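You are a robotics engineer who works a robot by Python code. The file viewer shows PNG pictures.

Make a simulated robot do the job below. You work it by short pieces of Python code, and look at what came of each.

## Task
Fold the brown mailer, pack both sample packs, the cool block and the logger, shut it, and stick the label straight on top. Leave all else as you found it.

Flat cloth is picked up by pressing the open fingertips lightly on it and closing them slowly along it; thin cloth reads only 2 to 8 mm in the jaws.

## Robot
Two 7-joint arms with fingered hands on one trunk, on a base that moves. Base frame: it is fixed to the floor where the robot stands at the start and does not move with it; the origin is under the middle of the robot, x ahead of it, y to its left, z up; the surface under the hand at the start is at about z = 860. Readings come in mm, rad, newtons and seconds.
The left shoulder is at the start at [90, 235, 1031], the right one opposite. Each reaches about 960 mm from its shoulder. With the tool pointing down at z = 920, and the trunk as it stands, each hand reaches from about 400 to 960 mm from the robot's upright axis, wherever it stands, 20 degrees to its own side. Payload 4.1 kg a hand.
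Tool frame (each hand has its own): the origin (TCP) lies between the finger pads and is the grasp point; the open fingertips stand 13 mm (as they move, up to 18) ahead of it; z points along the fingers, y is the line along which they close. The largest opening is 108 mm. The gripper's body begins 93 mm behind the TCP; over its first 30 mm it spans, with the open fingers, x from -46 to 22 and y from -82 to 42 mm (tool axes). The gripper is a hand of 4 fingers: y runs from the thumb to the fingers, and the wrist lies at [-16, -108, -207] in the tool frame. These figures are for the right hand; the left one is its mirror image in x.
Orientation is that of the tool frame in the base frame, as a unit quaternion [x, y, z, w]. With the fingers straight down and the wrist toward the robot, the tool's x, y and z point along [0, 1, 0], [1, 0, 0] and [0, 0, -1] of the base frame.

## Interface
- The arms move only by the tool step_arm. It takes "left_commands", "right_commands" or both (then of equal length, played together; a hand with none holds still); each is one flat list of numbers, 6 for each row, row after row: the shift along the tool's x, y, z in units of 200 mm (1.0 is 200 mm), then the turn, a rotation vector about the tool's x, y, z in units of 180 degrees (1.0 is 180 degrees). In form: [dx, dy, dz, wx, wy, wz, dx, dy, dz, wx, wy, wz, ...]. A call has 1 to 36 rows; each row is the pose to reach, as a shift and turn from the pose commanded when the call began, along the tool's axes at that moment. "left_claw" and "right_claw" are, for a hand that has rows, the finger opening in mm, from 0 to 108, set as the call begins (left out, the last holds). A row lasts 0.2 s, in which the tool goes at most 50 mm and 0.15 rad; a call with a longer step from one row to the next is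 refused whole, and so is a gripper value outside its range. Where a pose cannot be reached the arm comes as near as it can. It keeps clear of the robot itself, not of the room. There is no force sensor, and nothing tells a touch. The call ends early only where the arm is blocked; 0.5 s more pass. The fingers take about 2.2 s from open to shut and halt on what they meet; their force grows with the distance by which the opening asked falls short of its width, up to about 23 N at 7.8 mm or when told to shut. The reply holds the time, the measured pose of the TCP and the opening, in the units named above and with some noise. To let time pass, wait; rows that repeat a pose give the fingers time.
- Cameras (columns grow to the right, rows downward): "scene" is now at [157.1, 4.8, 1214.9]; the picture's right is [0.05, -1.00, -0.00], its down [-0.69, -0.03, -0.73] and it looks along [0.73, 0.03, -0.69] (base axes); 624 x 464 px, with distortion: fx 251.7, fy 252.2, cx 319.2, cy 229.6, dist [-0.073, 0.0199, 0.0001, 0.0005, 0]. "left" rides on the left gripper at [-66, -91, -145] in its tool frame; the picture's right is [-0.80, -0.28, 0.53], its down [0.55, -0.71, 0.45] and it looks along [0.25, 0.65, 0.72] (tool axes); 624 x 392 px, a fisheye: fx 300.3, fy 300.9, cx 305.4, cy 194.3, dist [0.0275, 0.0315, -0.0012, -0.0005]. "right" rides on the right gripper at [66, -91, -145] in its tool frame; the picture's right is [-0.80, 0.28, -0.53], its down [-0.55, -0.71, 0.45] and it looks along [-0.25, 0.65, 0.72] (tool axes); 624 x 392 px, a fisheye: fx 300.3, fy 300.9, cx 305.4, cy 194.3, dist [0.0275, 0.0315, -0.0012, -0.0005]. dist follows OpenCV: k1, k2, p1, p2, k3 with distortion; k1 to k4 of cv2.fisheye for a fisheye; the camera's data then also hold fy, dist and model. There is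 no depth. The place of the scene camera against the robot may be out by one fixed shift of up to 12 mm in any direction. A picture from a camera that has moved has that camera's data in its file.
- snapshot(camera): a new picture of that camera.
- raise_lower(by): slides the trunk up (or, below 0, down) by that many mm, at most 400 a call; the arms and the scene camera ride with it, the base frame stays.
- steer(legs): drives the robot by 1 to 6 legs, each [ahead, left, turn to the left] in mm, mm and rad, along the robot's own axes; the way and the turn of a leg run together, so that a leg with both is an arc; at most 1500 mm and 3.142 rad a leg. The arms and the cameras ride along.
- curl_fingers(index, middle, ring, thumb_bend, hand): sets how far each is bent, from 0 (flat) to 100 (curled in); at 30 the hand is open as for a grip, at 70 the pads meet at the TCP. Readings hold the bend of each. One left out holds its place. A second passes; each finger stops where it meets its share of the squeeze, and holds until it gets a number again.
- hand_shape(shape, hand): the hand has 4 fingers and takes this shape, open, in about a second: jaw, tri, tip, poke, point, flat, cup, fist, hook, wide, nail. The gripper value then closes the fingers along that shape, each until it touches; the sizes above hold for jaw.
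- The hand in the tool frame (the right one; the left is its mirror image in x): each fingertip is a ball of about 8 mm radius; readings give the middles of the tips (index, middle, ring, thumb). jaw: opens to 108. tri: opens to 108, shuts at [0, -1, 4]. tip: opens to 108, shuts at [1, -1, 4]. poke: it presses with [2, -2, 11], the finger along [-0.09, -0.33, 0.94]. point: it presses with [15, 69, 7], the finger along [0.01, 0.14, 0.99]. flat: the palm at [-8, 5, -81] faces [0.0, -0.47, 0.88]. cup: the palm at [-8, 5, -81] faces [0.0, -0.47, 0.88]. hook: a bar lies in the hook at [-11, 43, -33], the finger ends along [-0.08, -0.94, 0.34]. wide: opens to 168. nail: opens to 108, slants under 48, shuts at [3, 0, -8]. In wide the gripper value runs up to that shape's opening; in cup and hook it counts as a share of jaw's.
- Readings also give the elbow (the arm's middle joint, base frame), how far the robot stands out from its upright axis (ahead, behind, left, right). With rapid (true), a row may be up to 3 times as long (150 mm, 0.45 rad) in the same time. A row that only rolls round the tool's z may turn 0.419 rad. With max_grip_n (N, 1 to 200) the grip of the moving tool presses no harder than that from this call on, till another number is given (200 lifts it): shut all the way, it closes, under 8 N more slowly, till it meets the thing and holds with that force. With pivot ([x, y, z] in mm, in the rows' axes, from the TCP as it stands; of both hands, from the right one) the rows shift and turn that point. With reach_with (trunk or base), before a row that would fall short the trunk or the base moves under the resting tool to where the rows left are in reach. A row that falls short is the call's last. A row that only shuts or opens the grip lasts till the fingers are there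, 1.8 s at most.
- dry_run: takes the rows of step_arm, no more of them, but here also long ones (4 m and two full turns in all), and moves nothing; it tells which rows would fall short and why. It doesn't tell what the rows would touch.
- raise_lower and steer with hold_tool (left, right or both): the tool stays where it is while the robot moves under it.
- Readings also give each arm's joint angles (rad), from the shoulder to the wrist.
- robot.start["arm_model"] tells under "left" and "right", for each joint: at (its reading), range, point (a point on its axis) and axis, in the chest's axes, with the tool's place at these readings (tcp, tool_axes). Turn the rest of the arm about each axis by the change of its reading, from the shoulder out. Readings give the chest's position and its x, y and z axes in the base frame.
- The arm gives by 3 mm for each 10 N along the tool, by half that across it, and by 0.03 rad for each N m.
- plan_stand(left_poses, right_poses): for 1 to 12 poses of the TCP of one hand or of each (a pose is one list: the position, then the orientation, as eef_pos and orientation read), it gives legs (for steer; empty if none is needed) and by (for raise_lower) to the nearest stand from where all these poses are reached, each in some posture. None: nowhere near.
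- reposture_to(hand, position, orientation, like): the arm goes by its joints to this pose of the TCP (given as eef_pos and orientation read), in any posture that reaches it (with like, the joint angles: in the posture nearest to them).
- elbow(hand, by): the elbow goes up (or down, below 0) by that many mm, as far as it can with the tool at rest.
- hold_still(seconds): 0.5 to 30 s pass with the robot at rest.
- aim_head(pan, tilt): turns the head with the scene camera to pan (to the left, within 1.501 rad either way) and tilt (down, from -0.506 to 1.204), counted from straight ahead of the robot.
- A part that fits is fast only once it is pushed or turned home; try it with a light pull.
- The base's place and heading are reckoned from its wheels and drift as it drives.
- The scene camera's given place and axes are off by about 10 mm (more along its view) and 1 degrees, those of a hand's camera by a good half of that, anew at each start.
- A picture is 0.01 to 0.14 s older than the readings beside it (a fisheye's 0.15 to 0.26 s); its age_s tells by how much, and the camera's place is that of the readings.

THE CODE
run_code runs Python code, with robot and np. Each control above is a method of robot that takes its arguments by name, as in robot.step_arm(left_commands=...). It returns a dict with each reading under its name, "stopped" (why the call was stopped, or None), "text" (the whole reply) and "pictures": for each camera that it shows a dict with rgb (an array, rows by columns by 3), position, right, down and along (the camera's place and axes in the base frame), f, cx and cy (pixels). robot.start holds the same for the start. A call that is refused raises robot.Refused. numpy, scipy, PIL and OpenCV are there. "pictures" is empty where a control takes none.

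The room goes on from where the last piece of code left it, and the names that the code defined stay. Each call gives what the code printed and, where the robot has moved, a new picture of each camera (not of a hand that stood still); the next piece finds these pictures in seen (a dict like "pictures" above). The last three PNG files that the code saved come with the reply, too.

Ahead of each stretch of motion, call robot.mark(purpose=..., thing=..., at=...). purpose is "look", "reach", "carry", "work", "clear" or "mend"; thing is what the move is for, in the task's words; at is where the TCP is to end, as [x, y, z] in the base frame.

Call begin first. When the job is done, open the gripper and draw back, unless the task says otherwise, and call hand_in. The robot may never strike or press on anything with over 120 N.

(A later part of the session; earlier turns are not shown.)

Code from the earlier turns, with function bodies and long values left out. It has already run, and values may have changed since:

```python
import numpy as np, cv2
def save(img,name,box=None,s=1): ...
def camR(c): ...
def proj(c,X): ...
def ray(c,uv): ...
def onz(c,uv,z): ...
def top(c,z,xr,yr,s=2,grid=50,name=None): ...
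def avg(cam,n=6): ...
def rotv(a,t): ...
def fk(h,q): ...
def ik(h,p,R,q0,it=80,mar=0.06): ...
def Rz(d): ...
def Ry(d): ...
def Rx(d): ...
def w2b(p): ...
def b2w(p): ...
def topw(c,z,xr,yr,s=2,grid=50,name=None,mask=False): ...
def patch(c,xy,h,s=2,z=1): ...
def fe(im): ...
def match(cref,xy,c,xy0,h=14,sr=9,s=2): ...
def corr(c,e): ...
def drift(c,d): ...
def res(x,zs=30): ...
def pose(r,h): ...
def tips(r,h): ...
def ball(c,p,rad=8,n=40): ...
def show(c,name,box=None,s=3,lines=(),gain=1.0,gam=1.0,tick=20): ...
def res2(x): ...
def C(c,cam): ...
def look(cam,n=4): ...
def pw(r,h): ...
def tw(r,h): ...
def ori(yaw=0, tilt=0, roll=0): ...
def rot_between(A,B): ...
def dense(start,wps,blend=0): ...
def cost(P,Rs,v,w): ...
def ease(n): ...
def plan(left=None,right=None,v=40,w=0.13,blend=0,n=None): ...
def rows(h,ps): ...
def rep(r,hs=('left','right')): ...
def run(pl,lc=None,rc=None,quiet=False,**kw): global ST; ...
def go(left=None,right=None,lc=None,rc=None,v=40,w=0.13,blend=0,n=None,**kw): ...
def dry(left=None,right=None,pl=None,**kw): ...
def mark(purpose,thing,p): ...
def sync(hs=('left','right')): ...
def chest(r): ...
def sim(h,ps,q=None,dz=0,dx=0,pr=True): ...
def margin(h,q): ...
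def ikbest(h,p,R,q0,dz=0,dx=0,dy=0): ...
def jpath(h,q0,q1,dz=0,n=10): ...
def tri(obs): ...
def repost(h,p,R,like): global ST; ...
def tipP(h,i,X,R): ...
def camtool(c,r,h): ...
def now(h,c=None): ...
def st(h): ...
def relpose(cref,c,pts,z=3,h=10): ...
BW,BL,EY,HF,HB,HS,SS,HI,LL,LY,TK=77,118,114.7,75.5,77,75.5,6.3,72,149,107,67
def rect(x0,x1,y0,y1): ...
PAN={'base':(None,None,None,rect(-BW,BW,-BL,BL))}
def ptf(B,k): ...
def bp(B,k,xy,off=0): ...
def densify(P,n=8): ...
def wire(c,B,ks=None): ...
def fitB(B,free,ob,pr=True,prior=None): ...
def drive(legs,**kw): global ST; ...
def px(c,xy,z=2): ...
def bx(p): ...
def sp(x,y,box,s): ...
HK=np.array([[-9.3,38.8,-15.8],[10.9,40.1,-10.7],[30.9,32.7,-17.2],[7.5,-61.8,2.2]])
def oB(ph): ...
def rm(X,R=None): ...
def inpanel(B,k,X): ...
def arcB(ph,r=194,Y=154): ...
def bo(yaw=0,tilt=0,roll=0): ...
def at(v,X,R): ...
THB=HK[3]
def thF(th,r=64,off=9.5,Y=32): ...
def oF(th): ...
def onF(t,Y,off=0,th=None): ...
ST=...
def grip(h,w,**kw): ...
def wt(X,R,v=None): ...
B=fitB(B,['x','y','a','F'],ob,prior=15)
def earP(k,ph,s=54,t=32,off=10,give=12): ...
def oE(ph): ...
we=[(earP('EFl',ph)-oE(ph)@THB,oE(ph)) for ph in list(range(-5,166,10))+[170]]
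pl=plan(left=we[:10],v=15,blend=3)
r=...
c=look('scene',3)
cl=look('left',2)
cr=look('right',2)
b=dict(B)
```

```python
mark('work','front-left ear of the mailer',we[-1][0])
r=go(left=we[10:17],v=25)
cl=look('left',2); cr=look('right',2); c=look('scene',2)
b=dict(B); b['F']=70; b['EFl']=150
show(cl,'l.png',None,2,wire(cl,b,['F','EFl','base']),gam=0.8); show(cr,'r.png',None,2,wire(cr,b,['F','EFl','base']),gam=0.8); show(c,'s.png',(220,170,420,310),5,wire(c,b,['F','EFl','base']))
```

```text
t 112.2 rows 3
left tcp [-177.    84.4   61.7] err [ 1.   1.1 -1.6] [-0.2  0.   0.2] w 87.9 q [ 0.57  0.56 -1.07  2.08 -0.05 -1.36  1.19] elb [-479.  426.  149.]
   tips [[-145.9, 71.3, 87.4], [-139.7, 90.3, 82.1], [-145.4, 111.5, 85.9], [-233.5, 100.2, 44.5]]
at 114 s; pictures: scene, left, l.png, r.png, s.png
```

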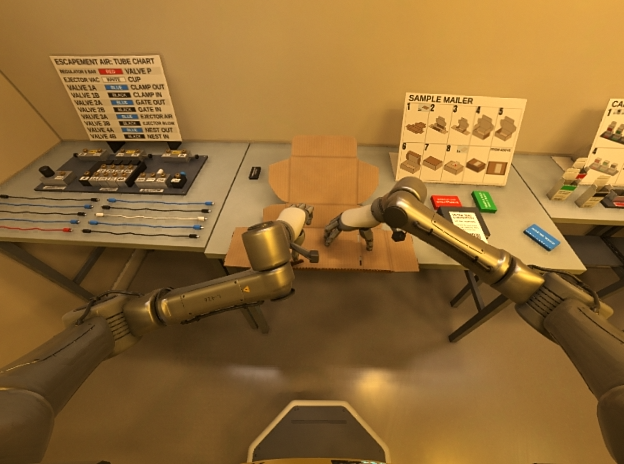

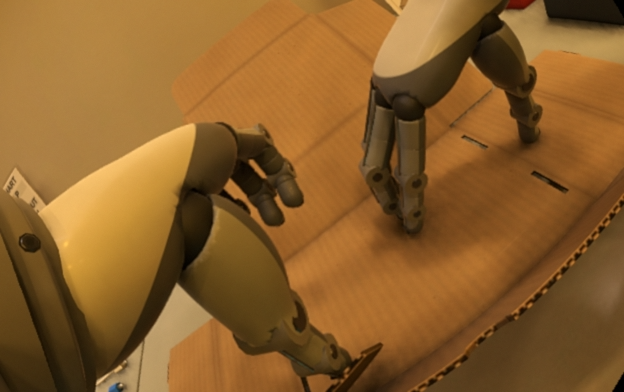

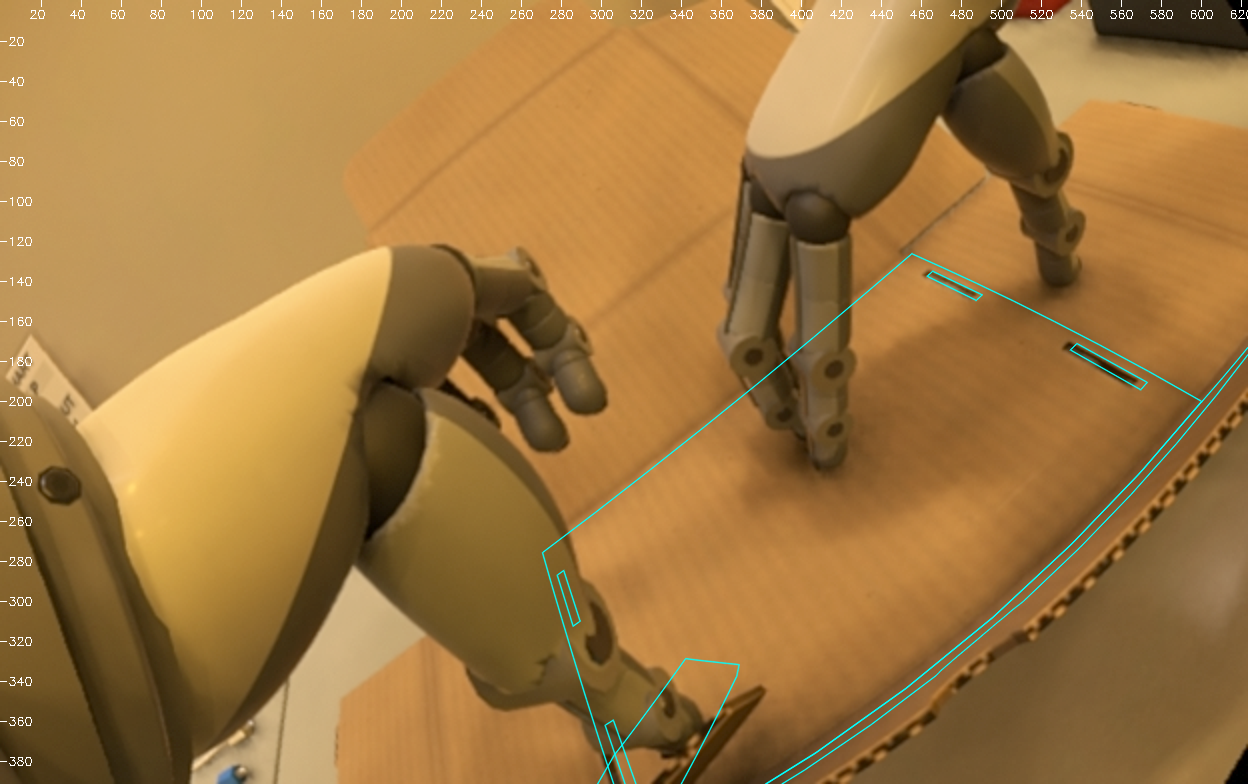

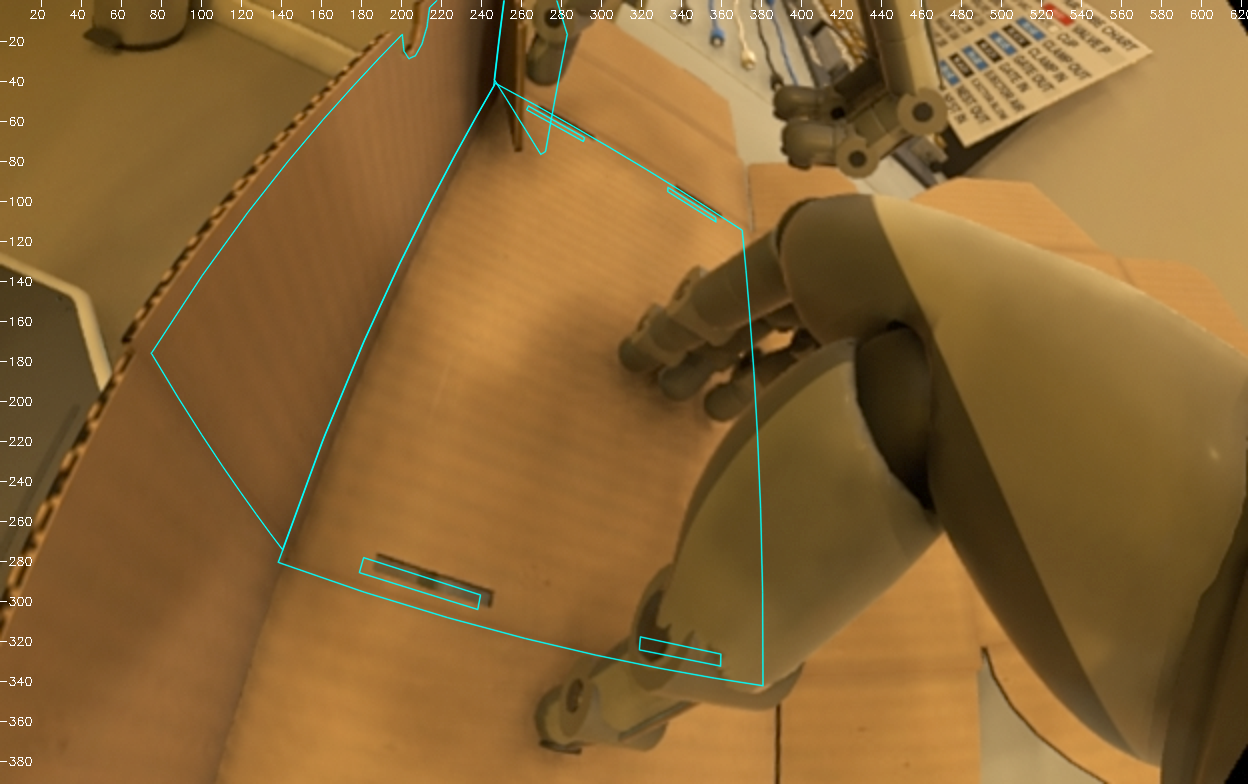

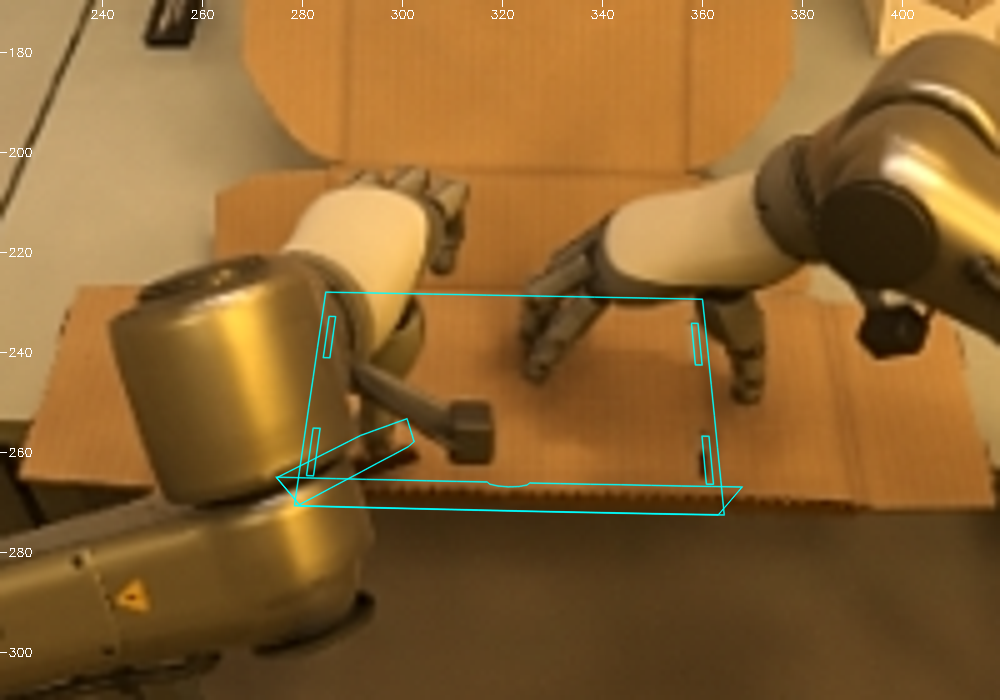

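```python
r=go(left=we[17:],v=12)
cr=look('right',2)
R=we[-1][1]
up=[wt((-238,102,75),R),wt((-225,125,112),R)]
mark('clear','front-left ear of the mailer',up[-1][0])
r=go(left=up,v=25)
cl=look('left',2); cr2=look('right',2); c=look('scene',3)
b=dict(B); b['F']=60; b['EFl']=170
show(cr,'r0.png',(100,0,400,200),3,wire(cr,b,['F','EFl','base']),gam=0.8)
b['F']=72; b['EFl']=90
show(cr2,'r.png',(100,0,400,200),3,wire(cr2,b,['F','EFl','base']),gam=0.8); show(c,'s.png',(220,170,420,310),5,wire(c,b,['F','EFl','base']))
```

```text
t 116.4 rows 2
left tcp [-189.9   77.7   55.7] err [-0.6  1.5 -0.9] [-0.2  0.1 -0.2] w 87.5 q [ 0.56  0.54 -1.1   2.09 -0.07 -1.4   1.19] elb [-478.  418.  142.]
   tips [[-158.5, 64.1, 80.8], [-152.4, 83.1, 75.8], [-158.0, 104.3, 80.1], [-246.4, 93.0, 39.9]]
t 118.5 rows 5
left tcp [-169.6  107.3  130. ] err [-2.2 -1.5  0.6] [-0.5  0.2 -0.4] w 88.0 q [ 0.66  0.61 -0.97  2.2   0.12 -1.49  1.13] elb [-452.  439.  177.]
   tips [[-138.3, 93.7, 155.2], [-132.0, 112.7, 150.0], [-137.5, 133.9, 154.2], [-227.4, 123.1, 114.0]]
at 120 s; pictures: scene, left, r0.png, r.png, s.png
```

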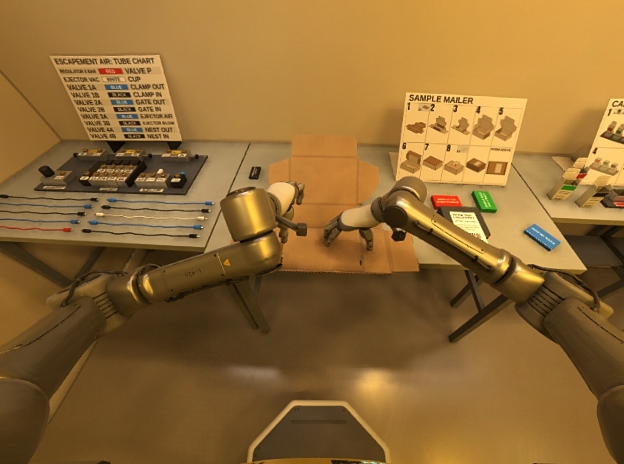

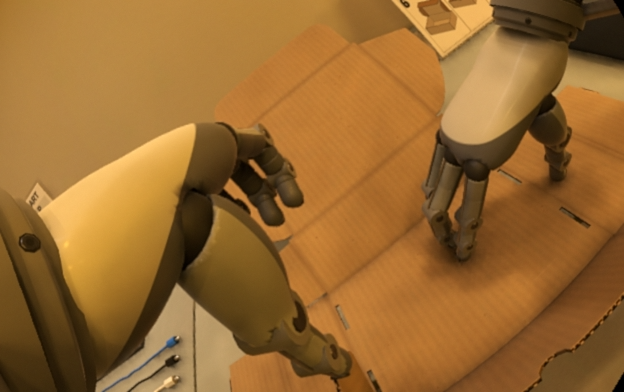

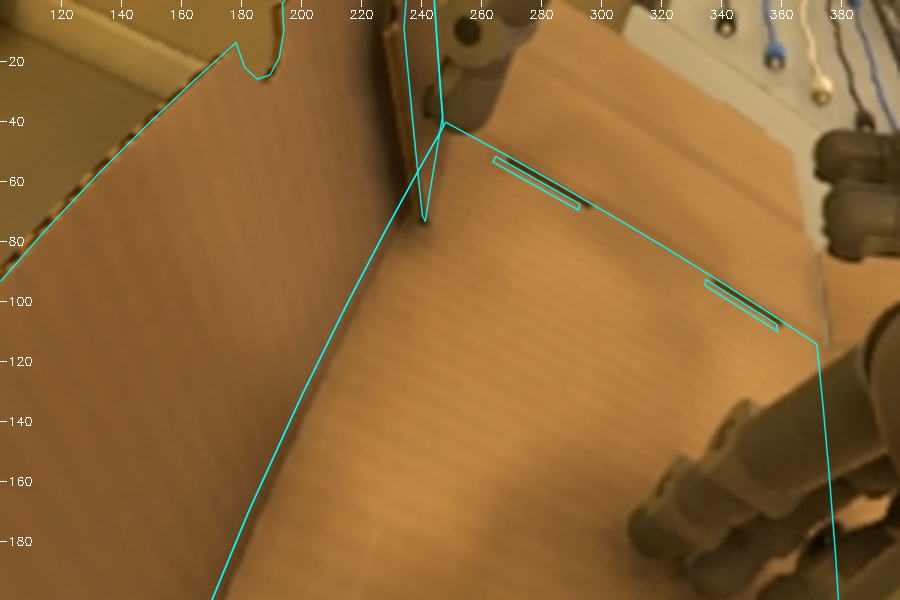

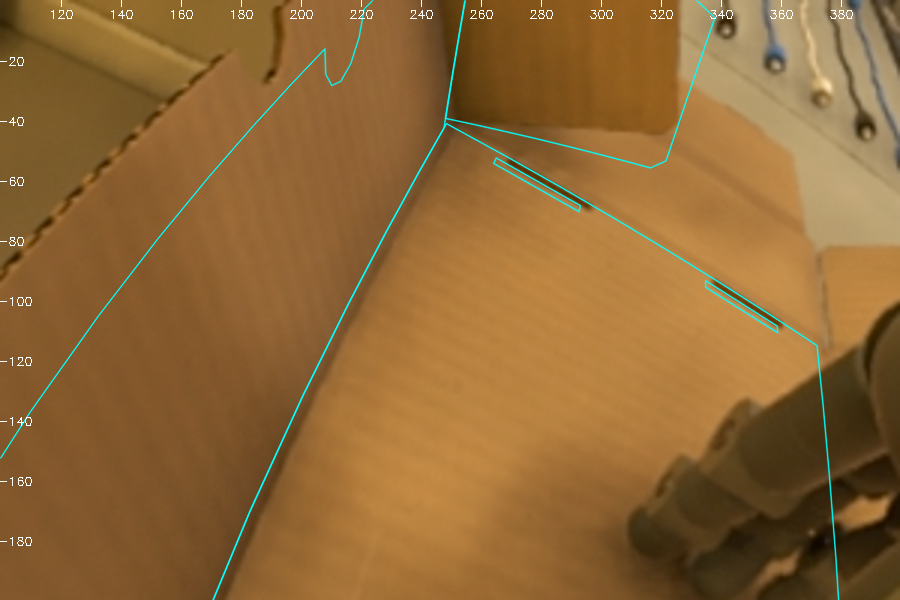

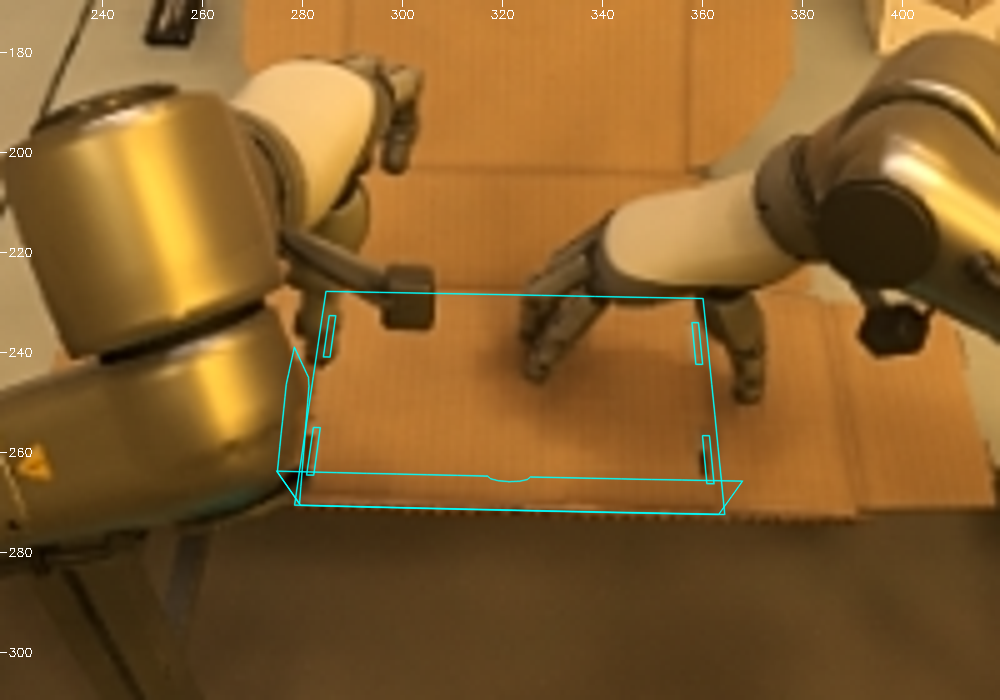

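```python
cr2=look('right',3); cl=look('left',3)
ob=[(cr2,'EFl',(-82,185),(323.5,43.5)),(cr2,'F',(-152.5,-10.5),(178,15.5))]
b=fitB(dict(B,F=60,EFl=90),['F','EFl'],ob)
show(cr2,'r.png',None,2,wire(cr2,b,['F','EFl','base','B','EBl','Sl','Il']),gam=0.8)
show(cl,'l.png',None,2,wire(cl,b,['F','EFl','base','B','EBl','Sl','Il','L','T']),gam=0.8)
show(c,'s.png',(220,120,420,310),5,wire(c,b))
```

```text
{'F': 59.5, 'EFl': 94.1} res [-2.6 -0.3  0.1 -1.7]
at 123 s; pictures: r.png, l.png, s.png
```

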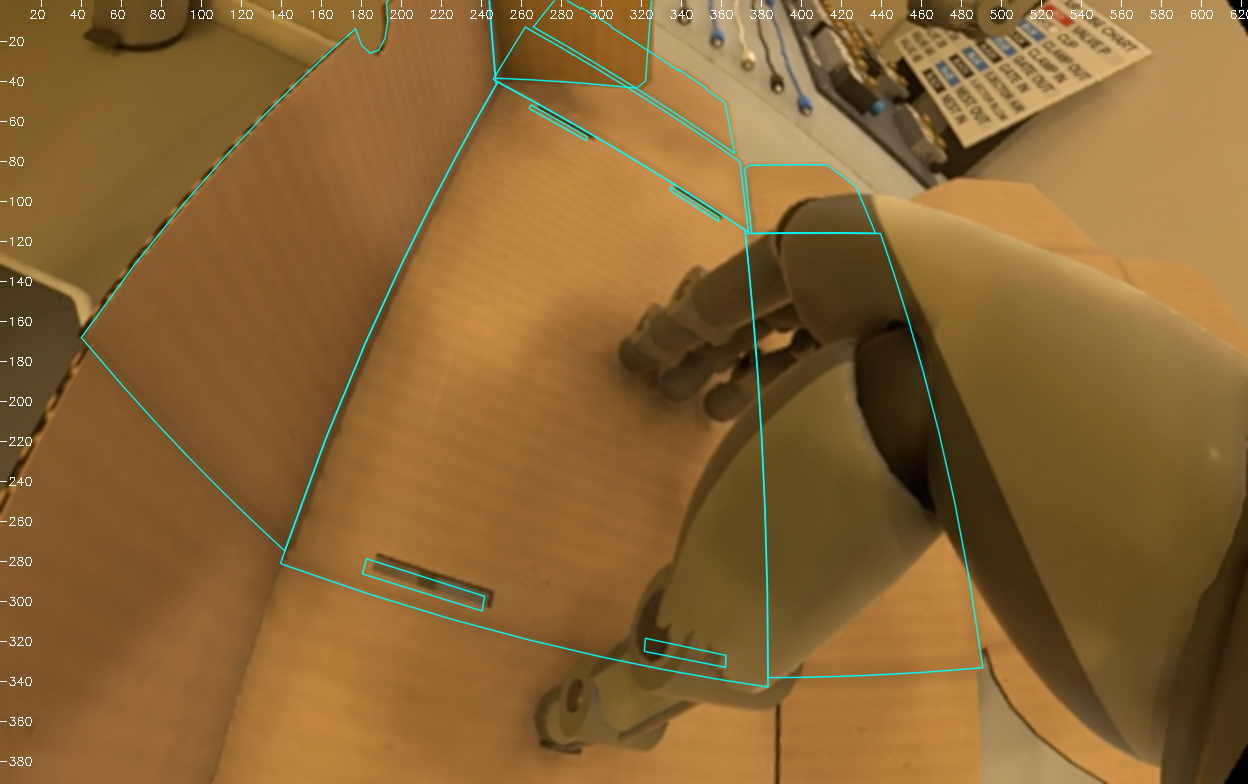

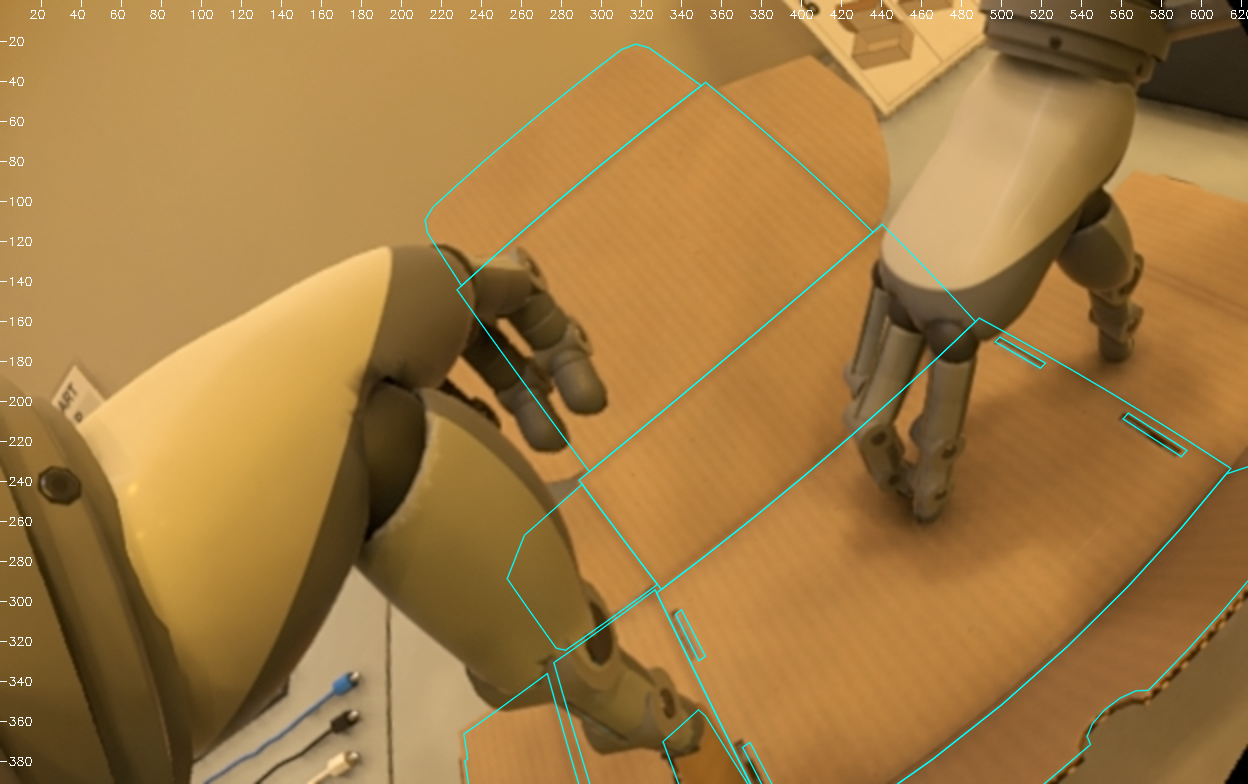

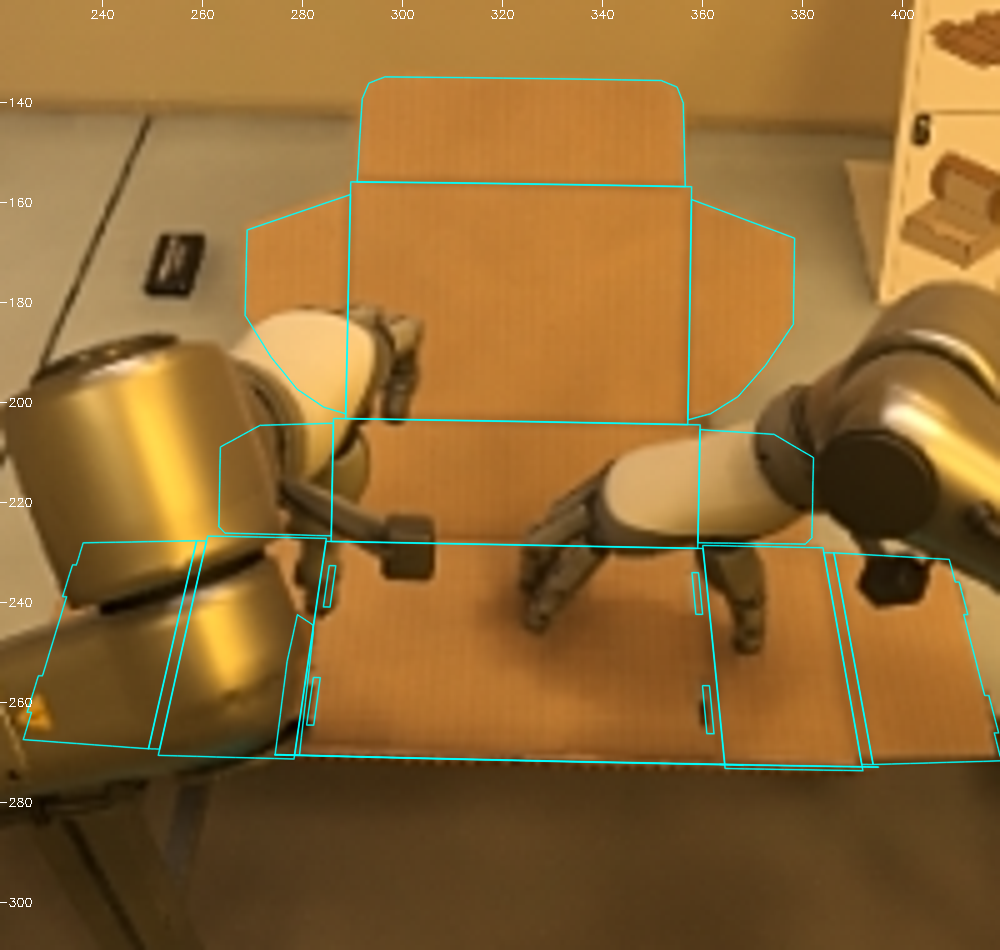

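```python
B.update(F=59.5,EFl=92)
def oB(ph): return bo(-90,np.interp(ph,[0,90,175],[45,42,35]))
w0=[wt(bx((-20,150,118)),bo(-35,24)),wt(bx((85,215,75)),bo(-80,42)),wt(earP('EBl',0,92,38,2),oB(0)),wt(earP('EBl',0,76,36,13),oB(0)),wt(earP('EBl',0,65,36,14),oB(0))]
wb=[wt(earP('EBl',ph,np.interp(ph,[0,50,175],[64,56,54]),np.interp(ph,[0,175],[36,30]),np.interp(ph,[0,40],[13,10]),15),oB(ph)) for ph in list(range(10,171,10))+[174]]
for w in w0+wb: print((w[0]+w[1]@THB).round(0),end=' ')
pl=plan(left=w0+wb,v=40); r=dry(pl=pl)
```

```text
[-194.  181.  118.] [-90. 248.  75.] [-68. 241.  25.] [-62. 225.  15.] [-61. 214.  14.] [-73. 212.  27.] [-85. 209.  36.] [-93. 204.  42.] [-99. 198.  47.] [-103.  191.   51.] [-106.  184.   56.] [-108.  176.   60.] [-108.  167.   63.] [-107.  157.   65.] [-104.  148.   66.] [-101.  138.   65.] [-97. 129.  63.] [-93. 120.  59.] [-88. 113.  54.] [-84. 106.  48.] [-80. 101.  40.] [-76.  97.  32.] [-74.  96.  29.] 19 every row is in reach
left fingertips at the last pose, as now bent (base frame): [[488.0, 334.0, 961.0], [509.0, 335.0, 958.0], [526.0, 348.0, 959.0], [489.0, 408.0, 890.0]]
at 125 s; pictures: scene
```

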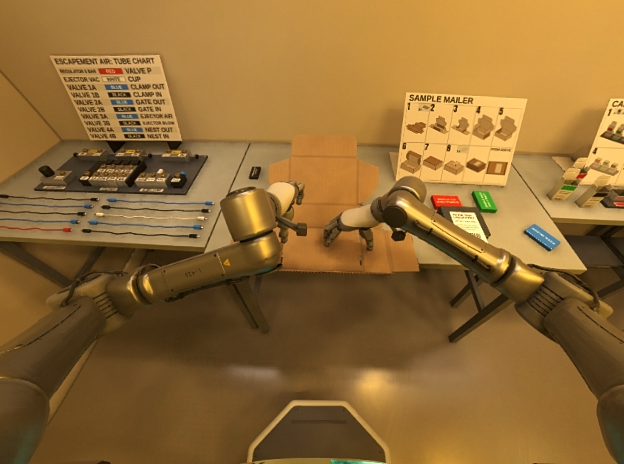

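```python
pl=plan(left=w0[:3],v=45,w=0.14,blend=25)
sim('left',pl['left'])
mark('reach','back-left ear of the mailer',w0[2][0])
r=run(pl)
cl=look('left',2); cr=look('right',2); c=look('scene',2)
show(cl,'l.png',None,2,wire(cl,B,['F','EFl','base','B','EBl','Sl','Il','Wl']),gam=0.8); show(cr,'r.png',(280,0,560,160),4,wire(cr,B,['base','B','EBl','Sl','Il','Wl']),gam=0.8)
```

```text
left worst 0.3 q [ 1.2   0.68 -2.14  0.79  0.65  1.39  0.76] elbow [-352.  421.  325.]
t 129.8 rows 13
left tcp [-72.2 198.9  73.1] err [2.1 0.7 3. ] [-0.3 -0.3 -0. ] w 88.3 q [ 1.17  0.7  -2.04  0.8   0.56  1.38  0.78] elb [-355.  429.  320.]
   tips [[-80.9, 183.3, 111.6], [-60.9, 178.6, 109.2], [-41.2, 188.9, 108.6], [-66.3, 241.7, 28.7]]
at 131 s; pictures: scene, left, l.png, r.png
```

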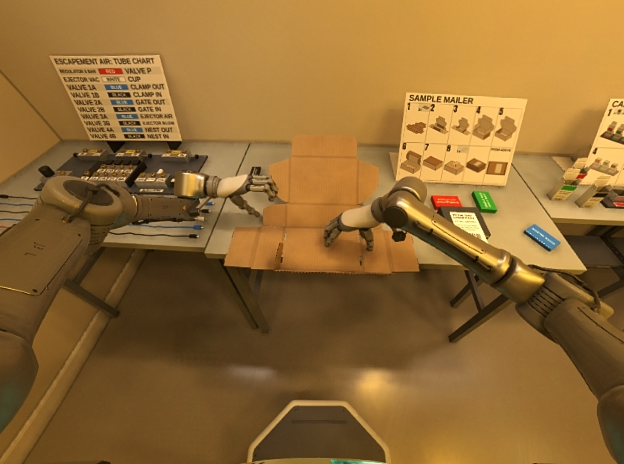

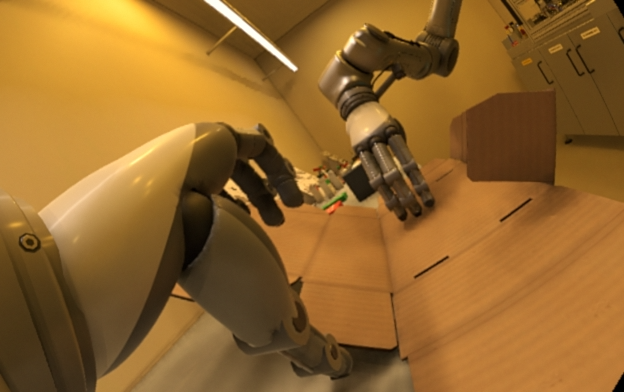

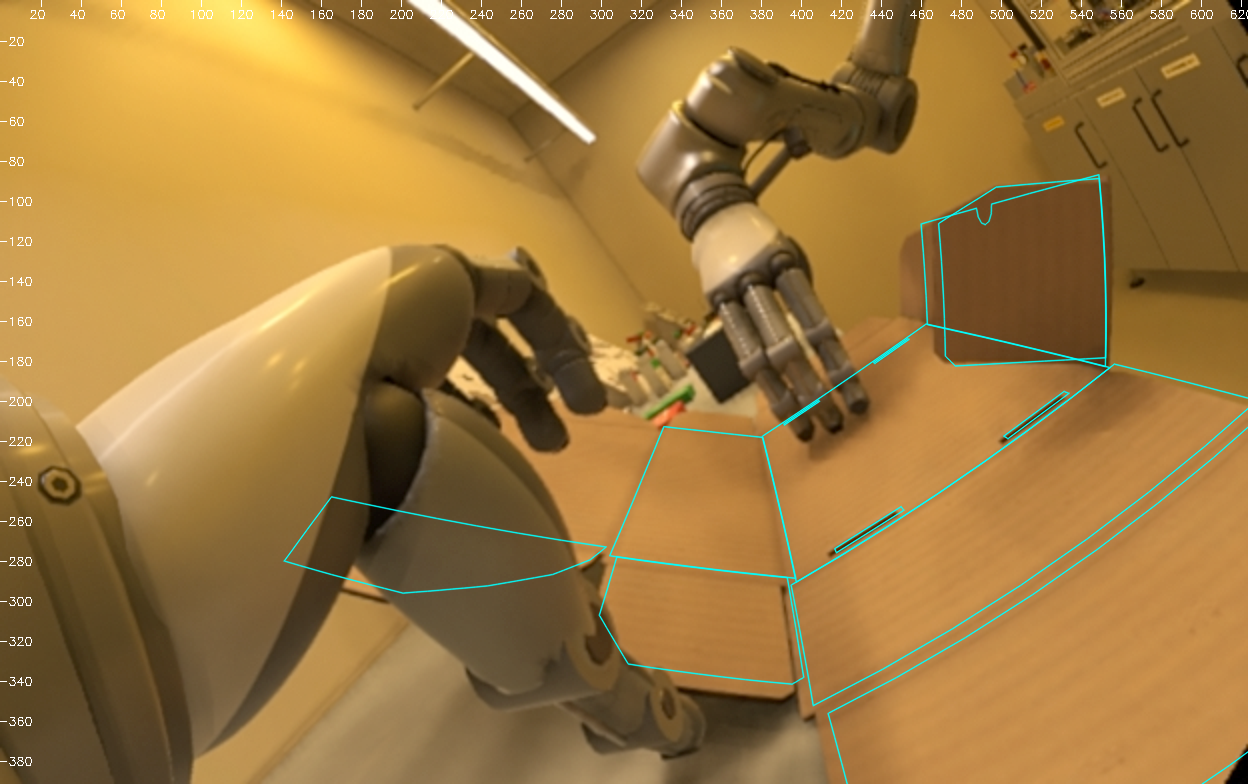

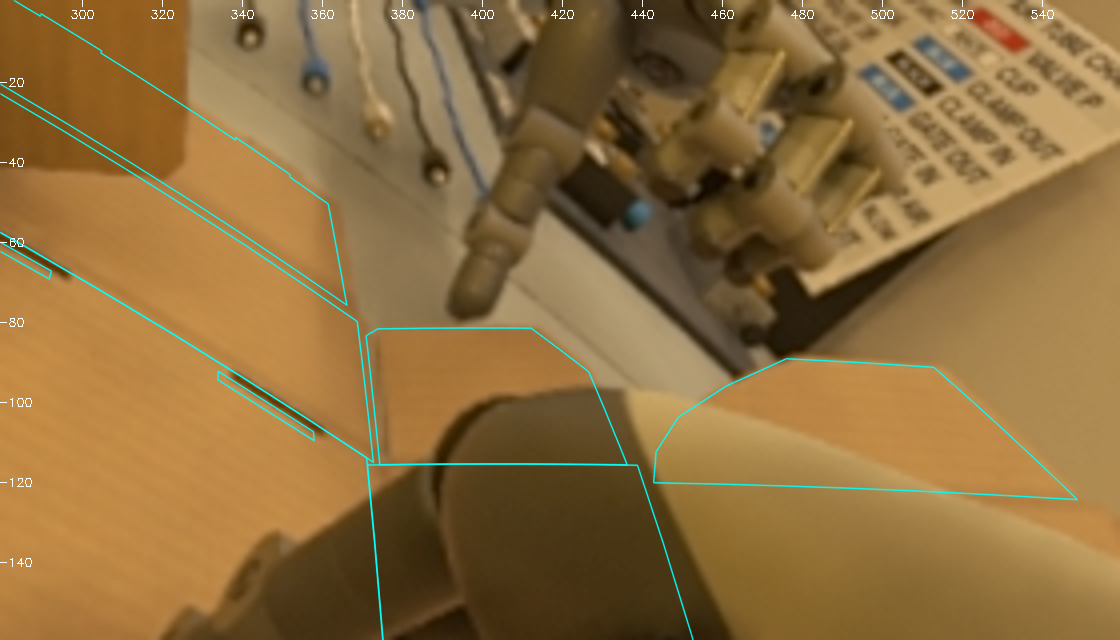

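```python
mark('work','back-left ear of the mailer',wb[-1][0])
r=go(left=w0[3:]+wb[:8],v=18)
cl=look('left',2); cr=look('right',2); c=look('scene',2)
b=dict(B,EBl=80,B=45)
show(cl,'l.png',None,2,wire(cl,b,['base','B','EBl','Sl','Wl']),gam=0.8); show(c,'s.png',(220,120,420,310),5,wire(c,b,['base','B','EBl','L','T']))
```

```text
t 133.9 rows 9
left tcp [-116.2  124.5  106.2] err [-1.8  2.  -0.2] [-0.2 -0.2 -0. ] w 89.1 q [ 1.28  0.85 -1.97  1.33  0.53  0.98  0.71] elb [-365.  466.  381.]
   tips [[-124.8, 107.1, 143.9], [-104.8, 102.5, 141.2], [-85.1, 112.9, 141.1], [-109.5, 169.6, 64.3]]
at 135 s; pictures: scene, left, l.png, s.png
```

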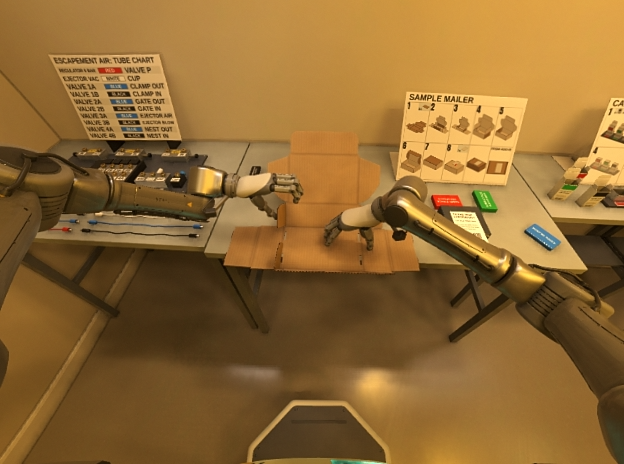

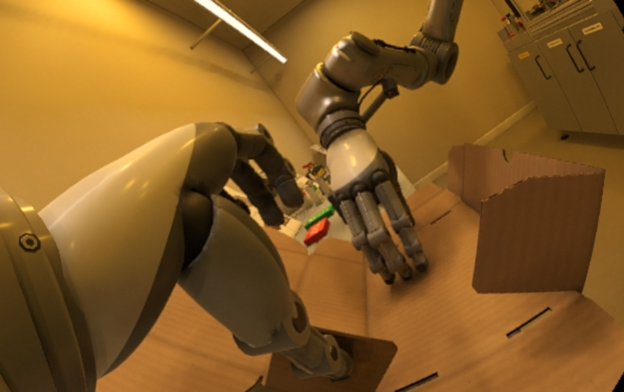

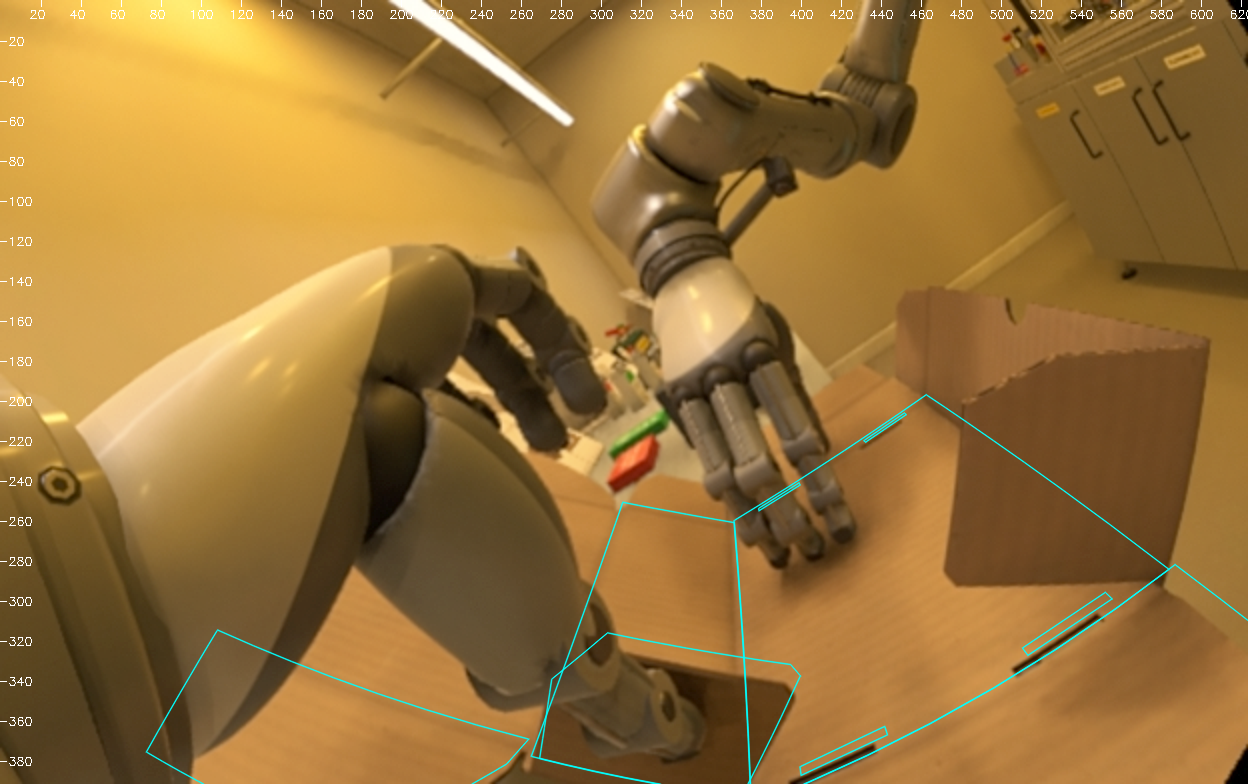

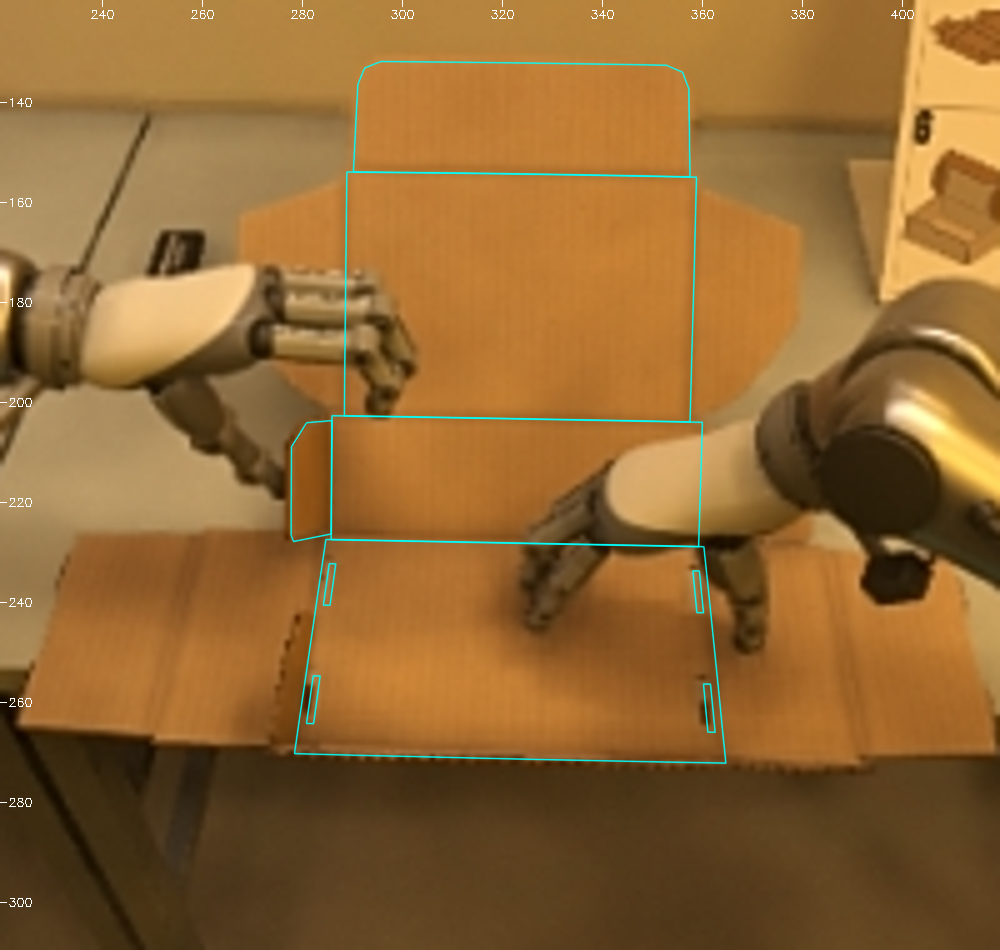

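```python
r=go(left=wb[8:],v=22)
c=look('scene',2); b=dict(B,EBl=172,B=26); show(c,'s0.png',(220,120,420,310),4,wire(c,b,['base','B','EBl','L','T']))
R=bo(-90,45)
def sideP(al,r,off,X=-58,sy=1):
    a=np.radians(al); return bx((X,sy*(118+r*np.cos(a)+off*np.sin(a)),B['z']+r*np.sin(a)-off*np.cos(a)))
w1=[wt(bx((82,84,60)),oB(150)),wt(bx((70,135,70)),oB(100)),wt(bx((40,205,68)),R),wt(bx((-52,298,40)),R),wt(bx((-58,296,8)),R)]
ws=[wt(bx((-58,284,-9)),R),wt(sideP(0,148,16),R)]+[wt(sideP(al,np.interp(al,[0,45],[147,138]),np.interp(al,[0,40],[15,10])),bo(-90,np.interp(al,[0,100],[45,38]))) for al in range(7,106,7)]
r=dry(left=w1+ws); sim('left',plan(left=w1+ws)['left'])
```

```text
t 139.8 rows 6
left tcp [-81.8  46.8  66.2] err [-1.6  0.7  0.2] [-0.3 -0.1 -0.2] w 87.8 q [ 1.31  0.62 -2.01  1.13  0.52  0.88  0.79] elb [-325.  387.  360.]
   tips [[-90.3, 24.8, 101.5], [-70.4, 20.5, 98.2], [-50.6, 30.8, 99.2], [-75.8, 96.0, 29.7]]
18 every row is in reach
left fingertips at the last pose, as now bent (base frame): [[329.0, 335.0, 1073.0], [349.0, 336.0, 1070.0], [367.0, 349.0, 1071.0], [331.0, 405.0, 998.0]]
left worst 0.3 q [ 1.34  1.08 -1.87  1.96  0.5   0.51  0.66] elbow [-409.  524.  438.]
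at 141 s; pictures: scene, left, s0.png
```

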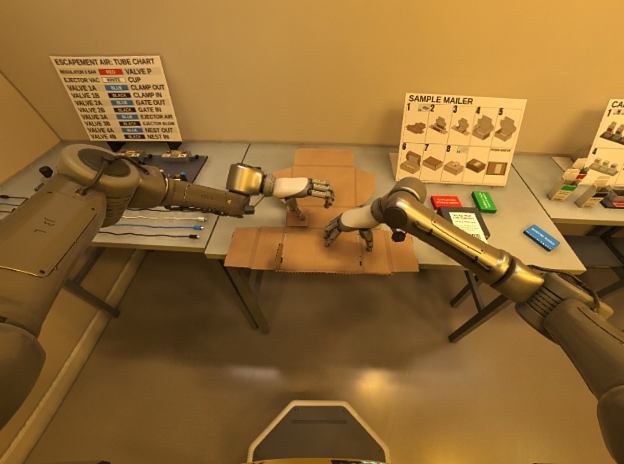

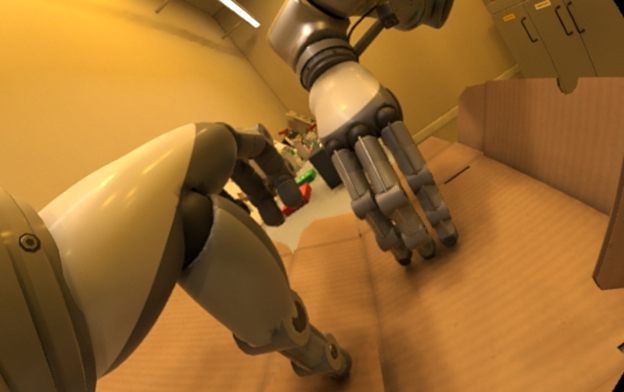

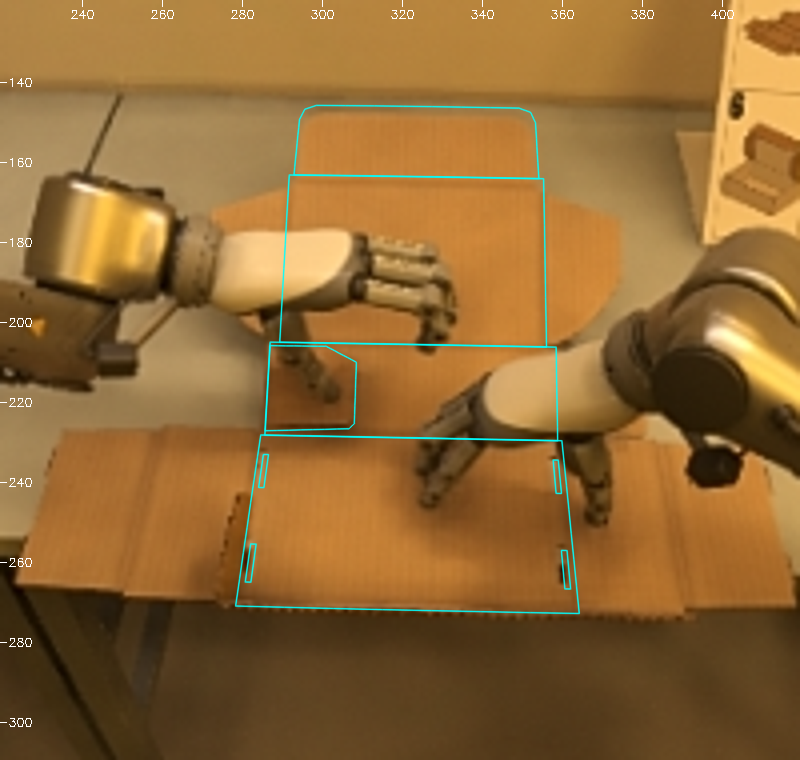

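```python
mark('reach','left side wall of the mailer',w1[-1][0])
r=go(left=w1,v=38,blend=20)
cl=look('left',2); cr=look('right',3); c=look('scene',3)
b=dict(B,EBl=92,B=32)
show(cl,'l.png',None,2,wire(cl,b,['F','EFl','base','B','EBl','Sl','Il']),gam=0.8); show(cr,'r.png',(220,0,560,200),3.5,wire(cr,b,['base','B','EBl','Sl','Il','Wl']),gam=0.8);show(c,'s.png',(200,120,420,310),5,wire(c,b,['base','B','EBl','L','T','Il']))
```

```text
t 144.4 rows 11
left tcp [-242.3  285.7   54.4] err [-0.4  2.5  1.1] [-0.2 -0.1 -0.1] w 87.9 q [ 1.09  1.15 -2.04  1.46  0.42  1.2   0.5 ] elb [-459.  560.  372.]
   tips [[-250.8, 270.0, 92.9], [-230.9, 265.3, 90.4], [-211.1, 275.6, 89.7], [-236.2, 327.9, 10.1]]
at 146 s; pictures: scene, left, l.png, r.png, s.png
```

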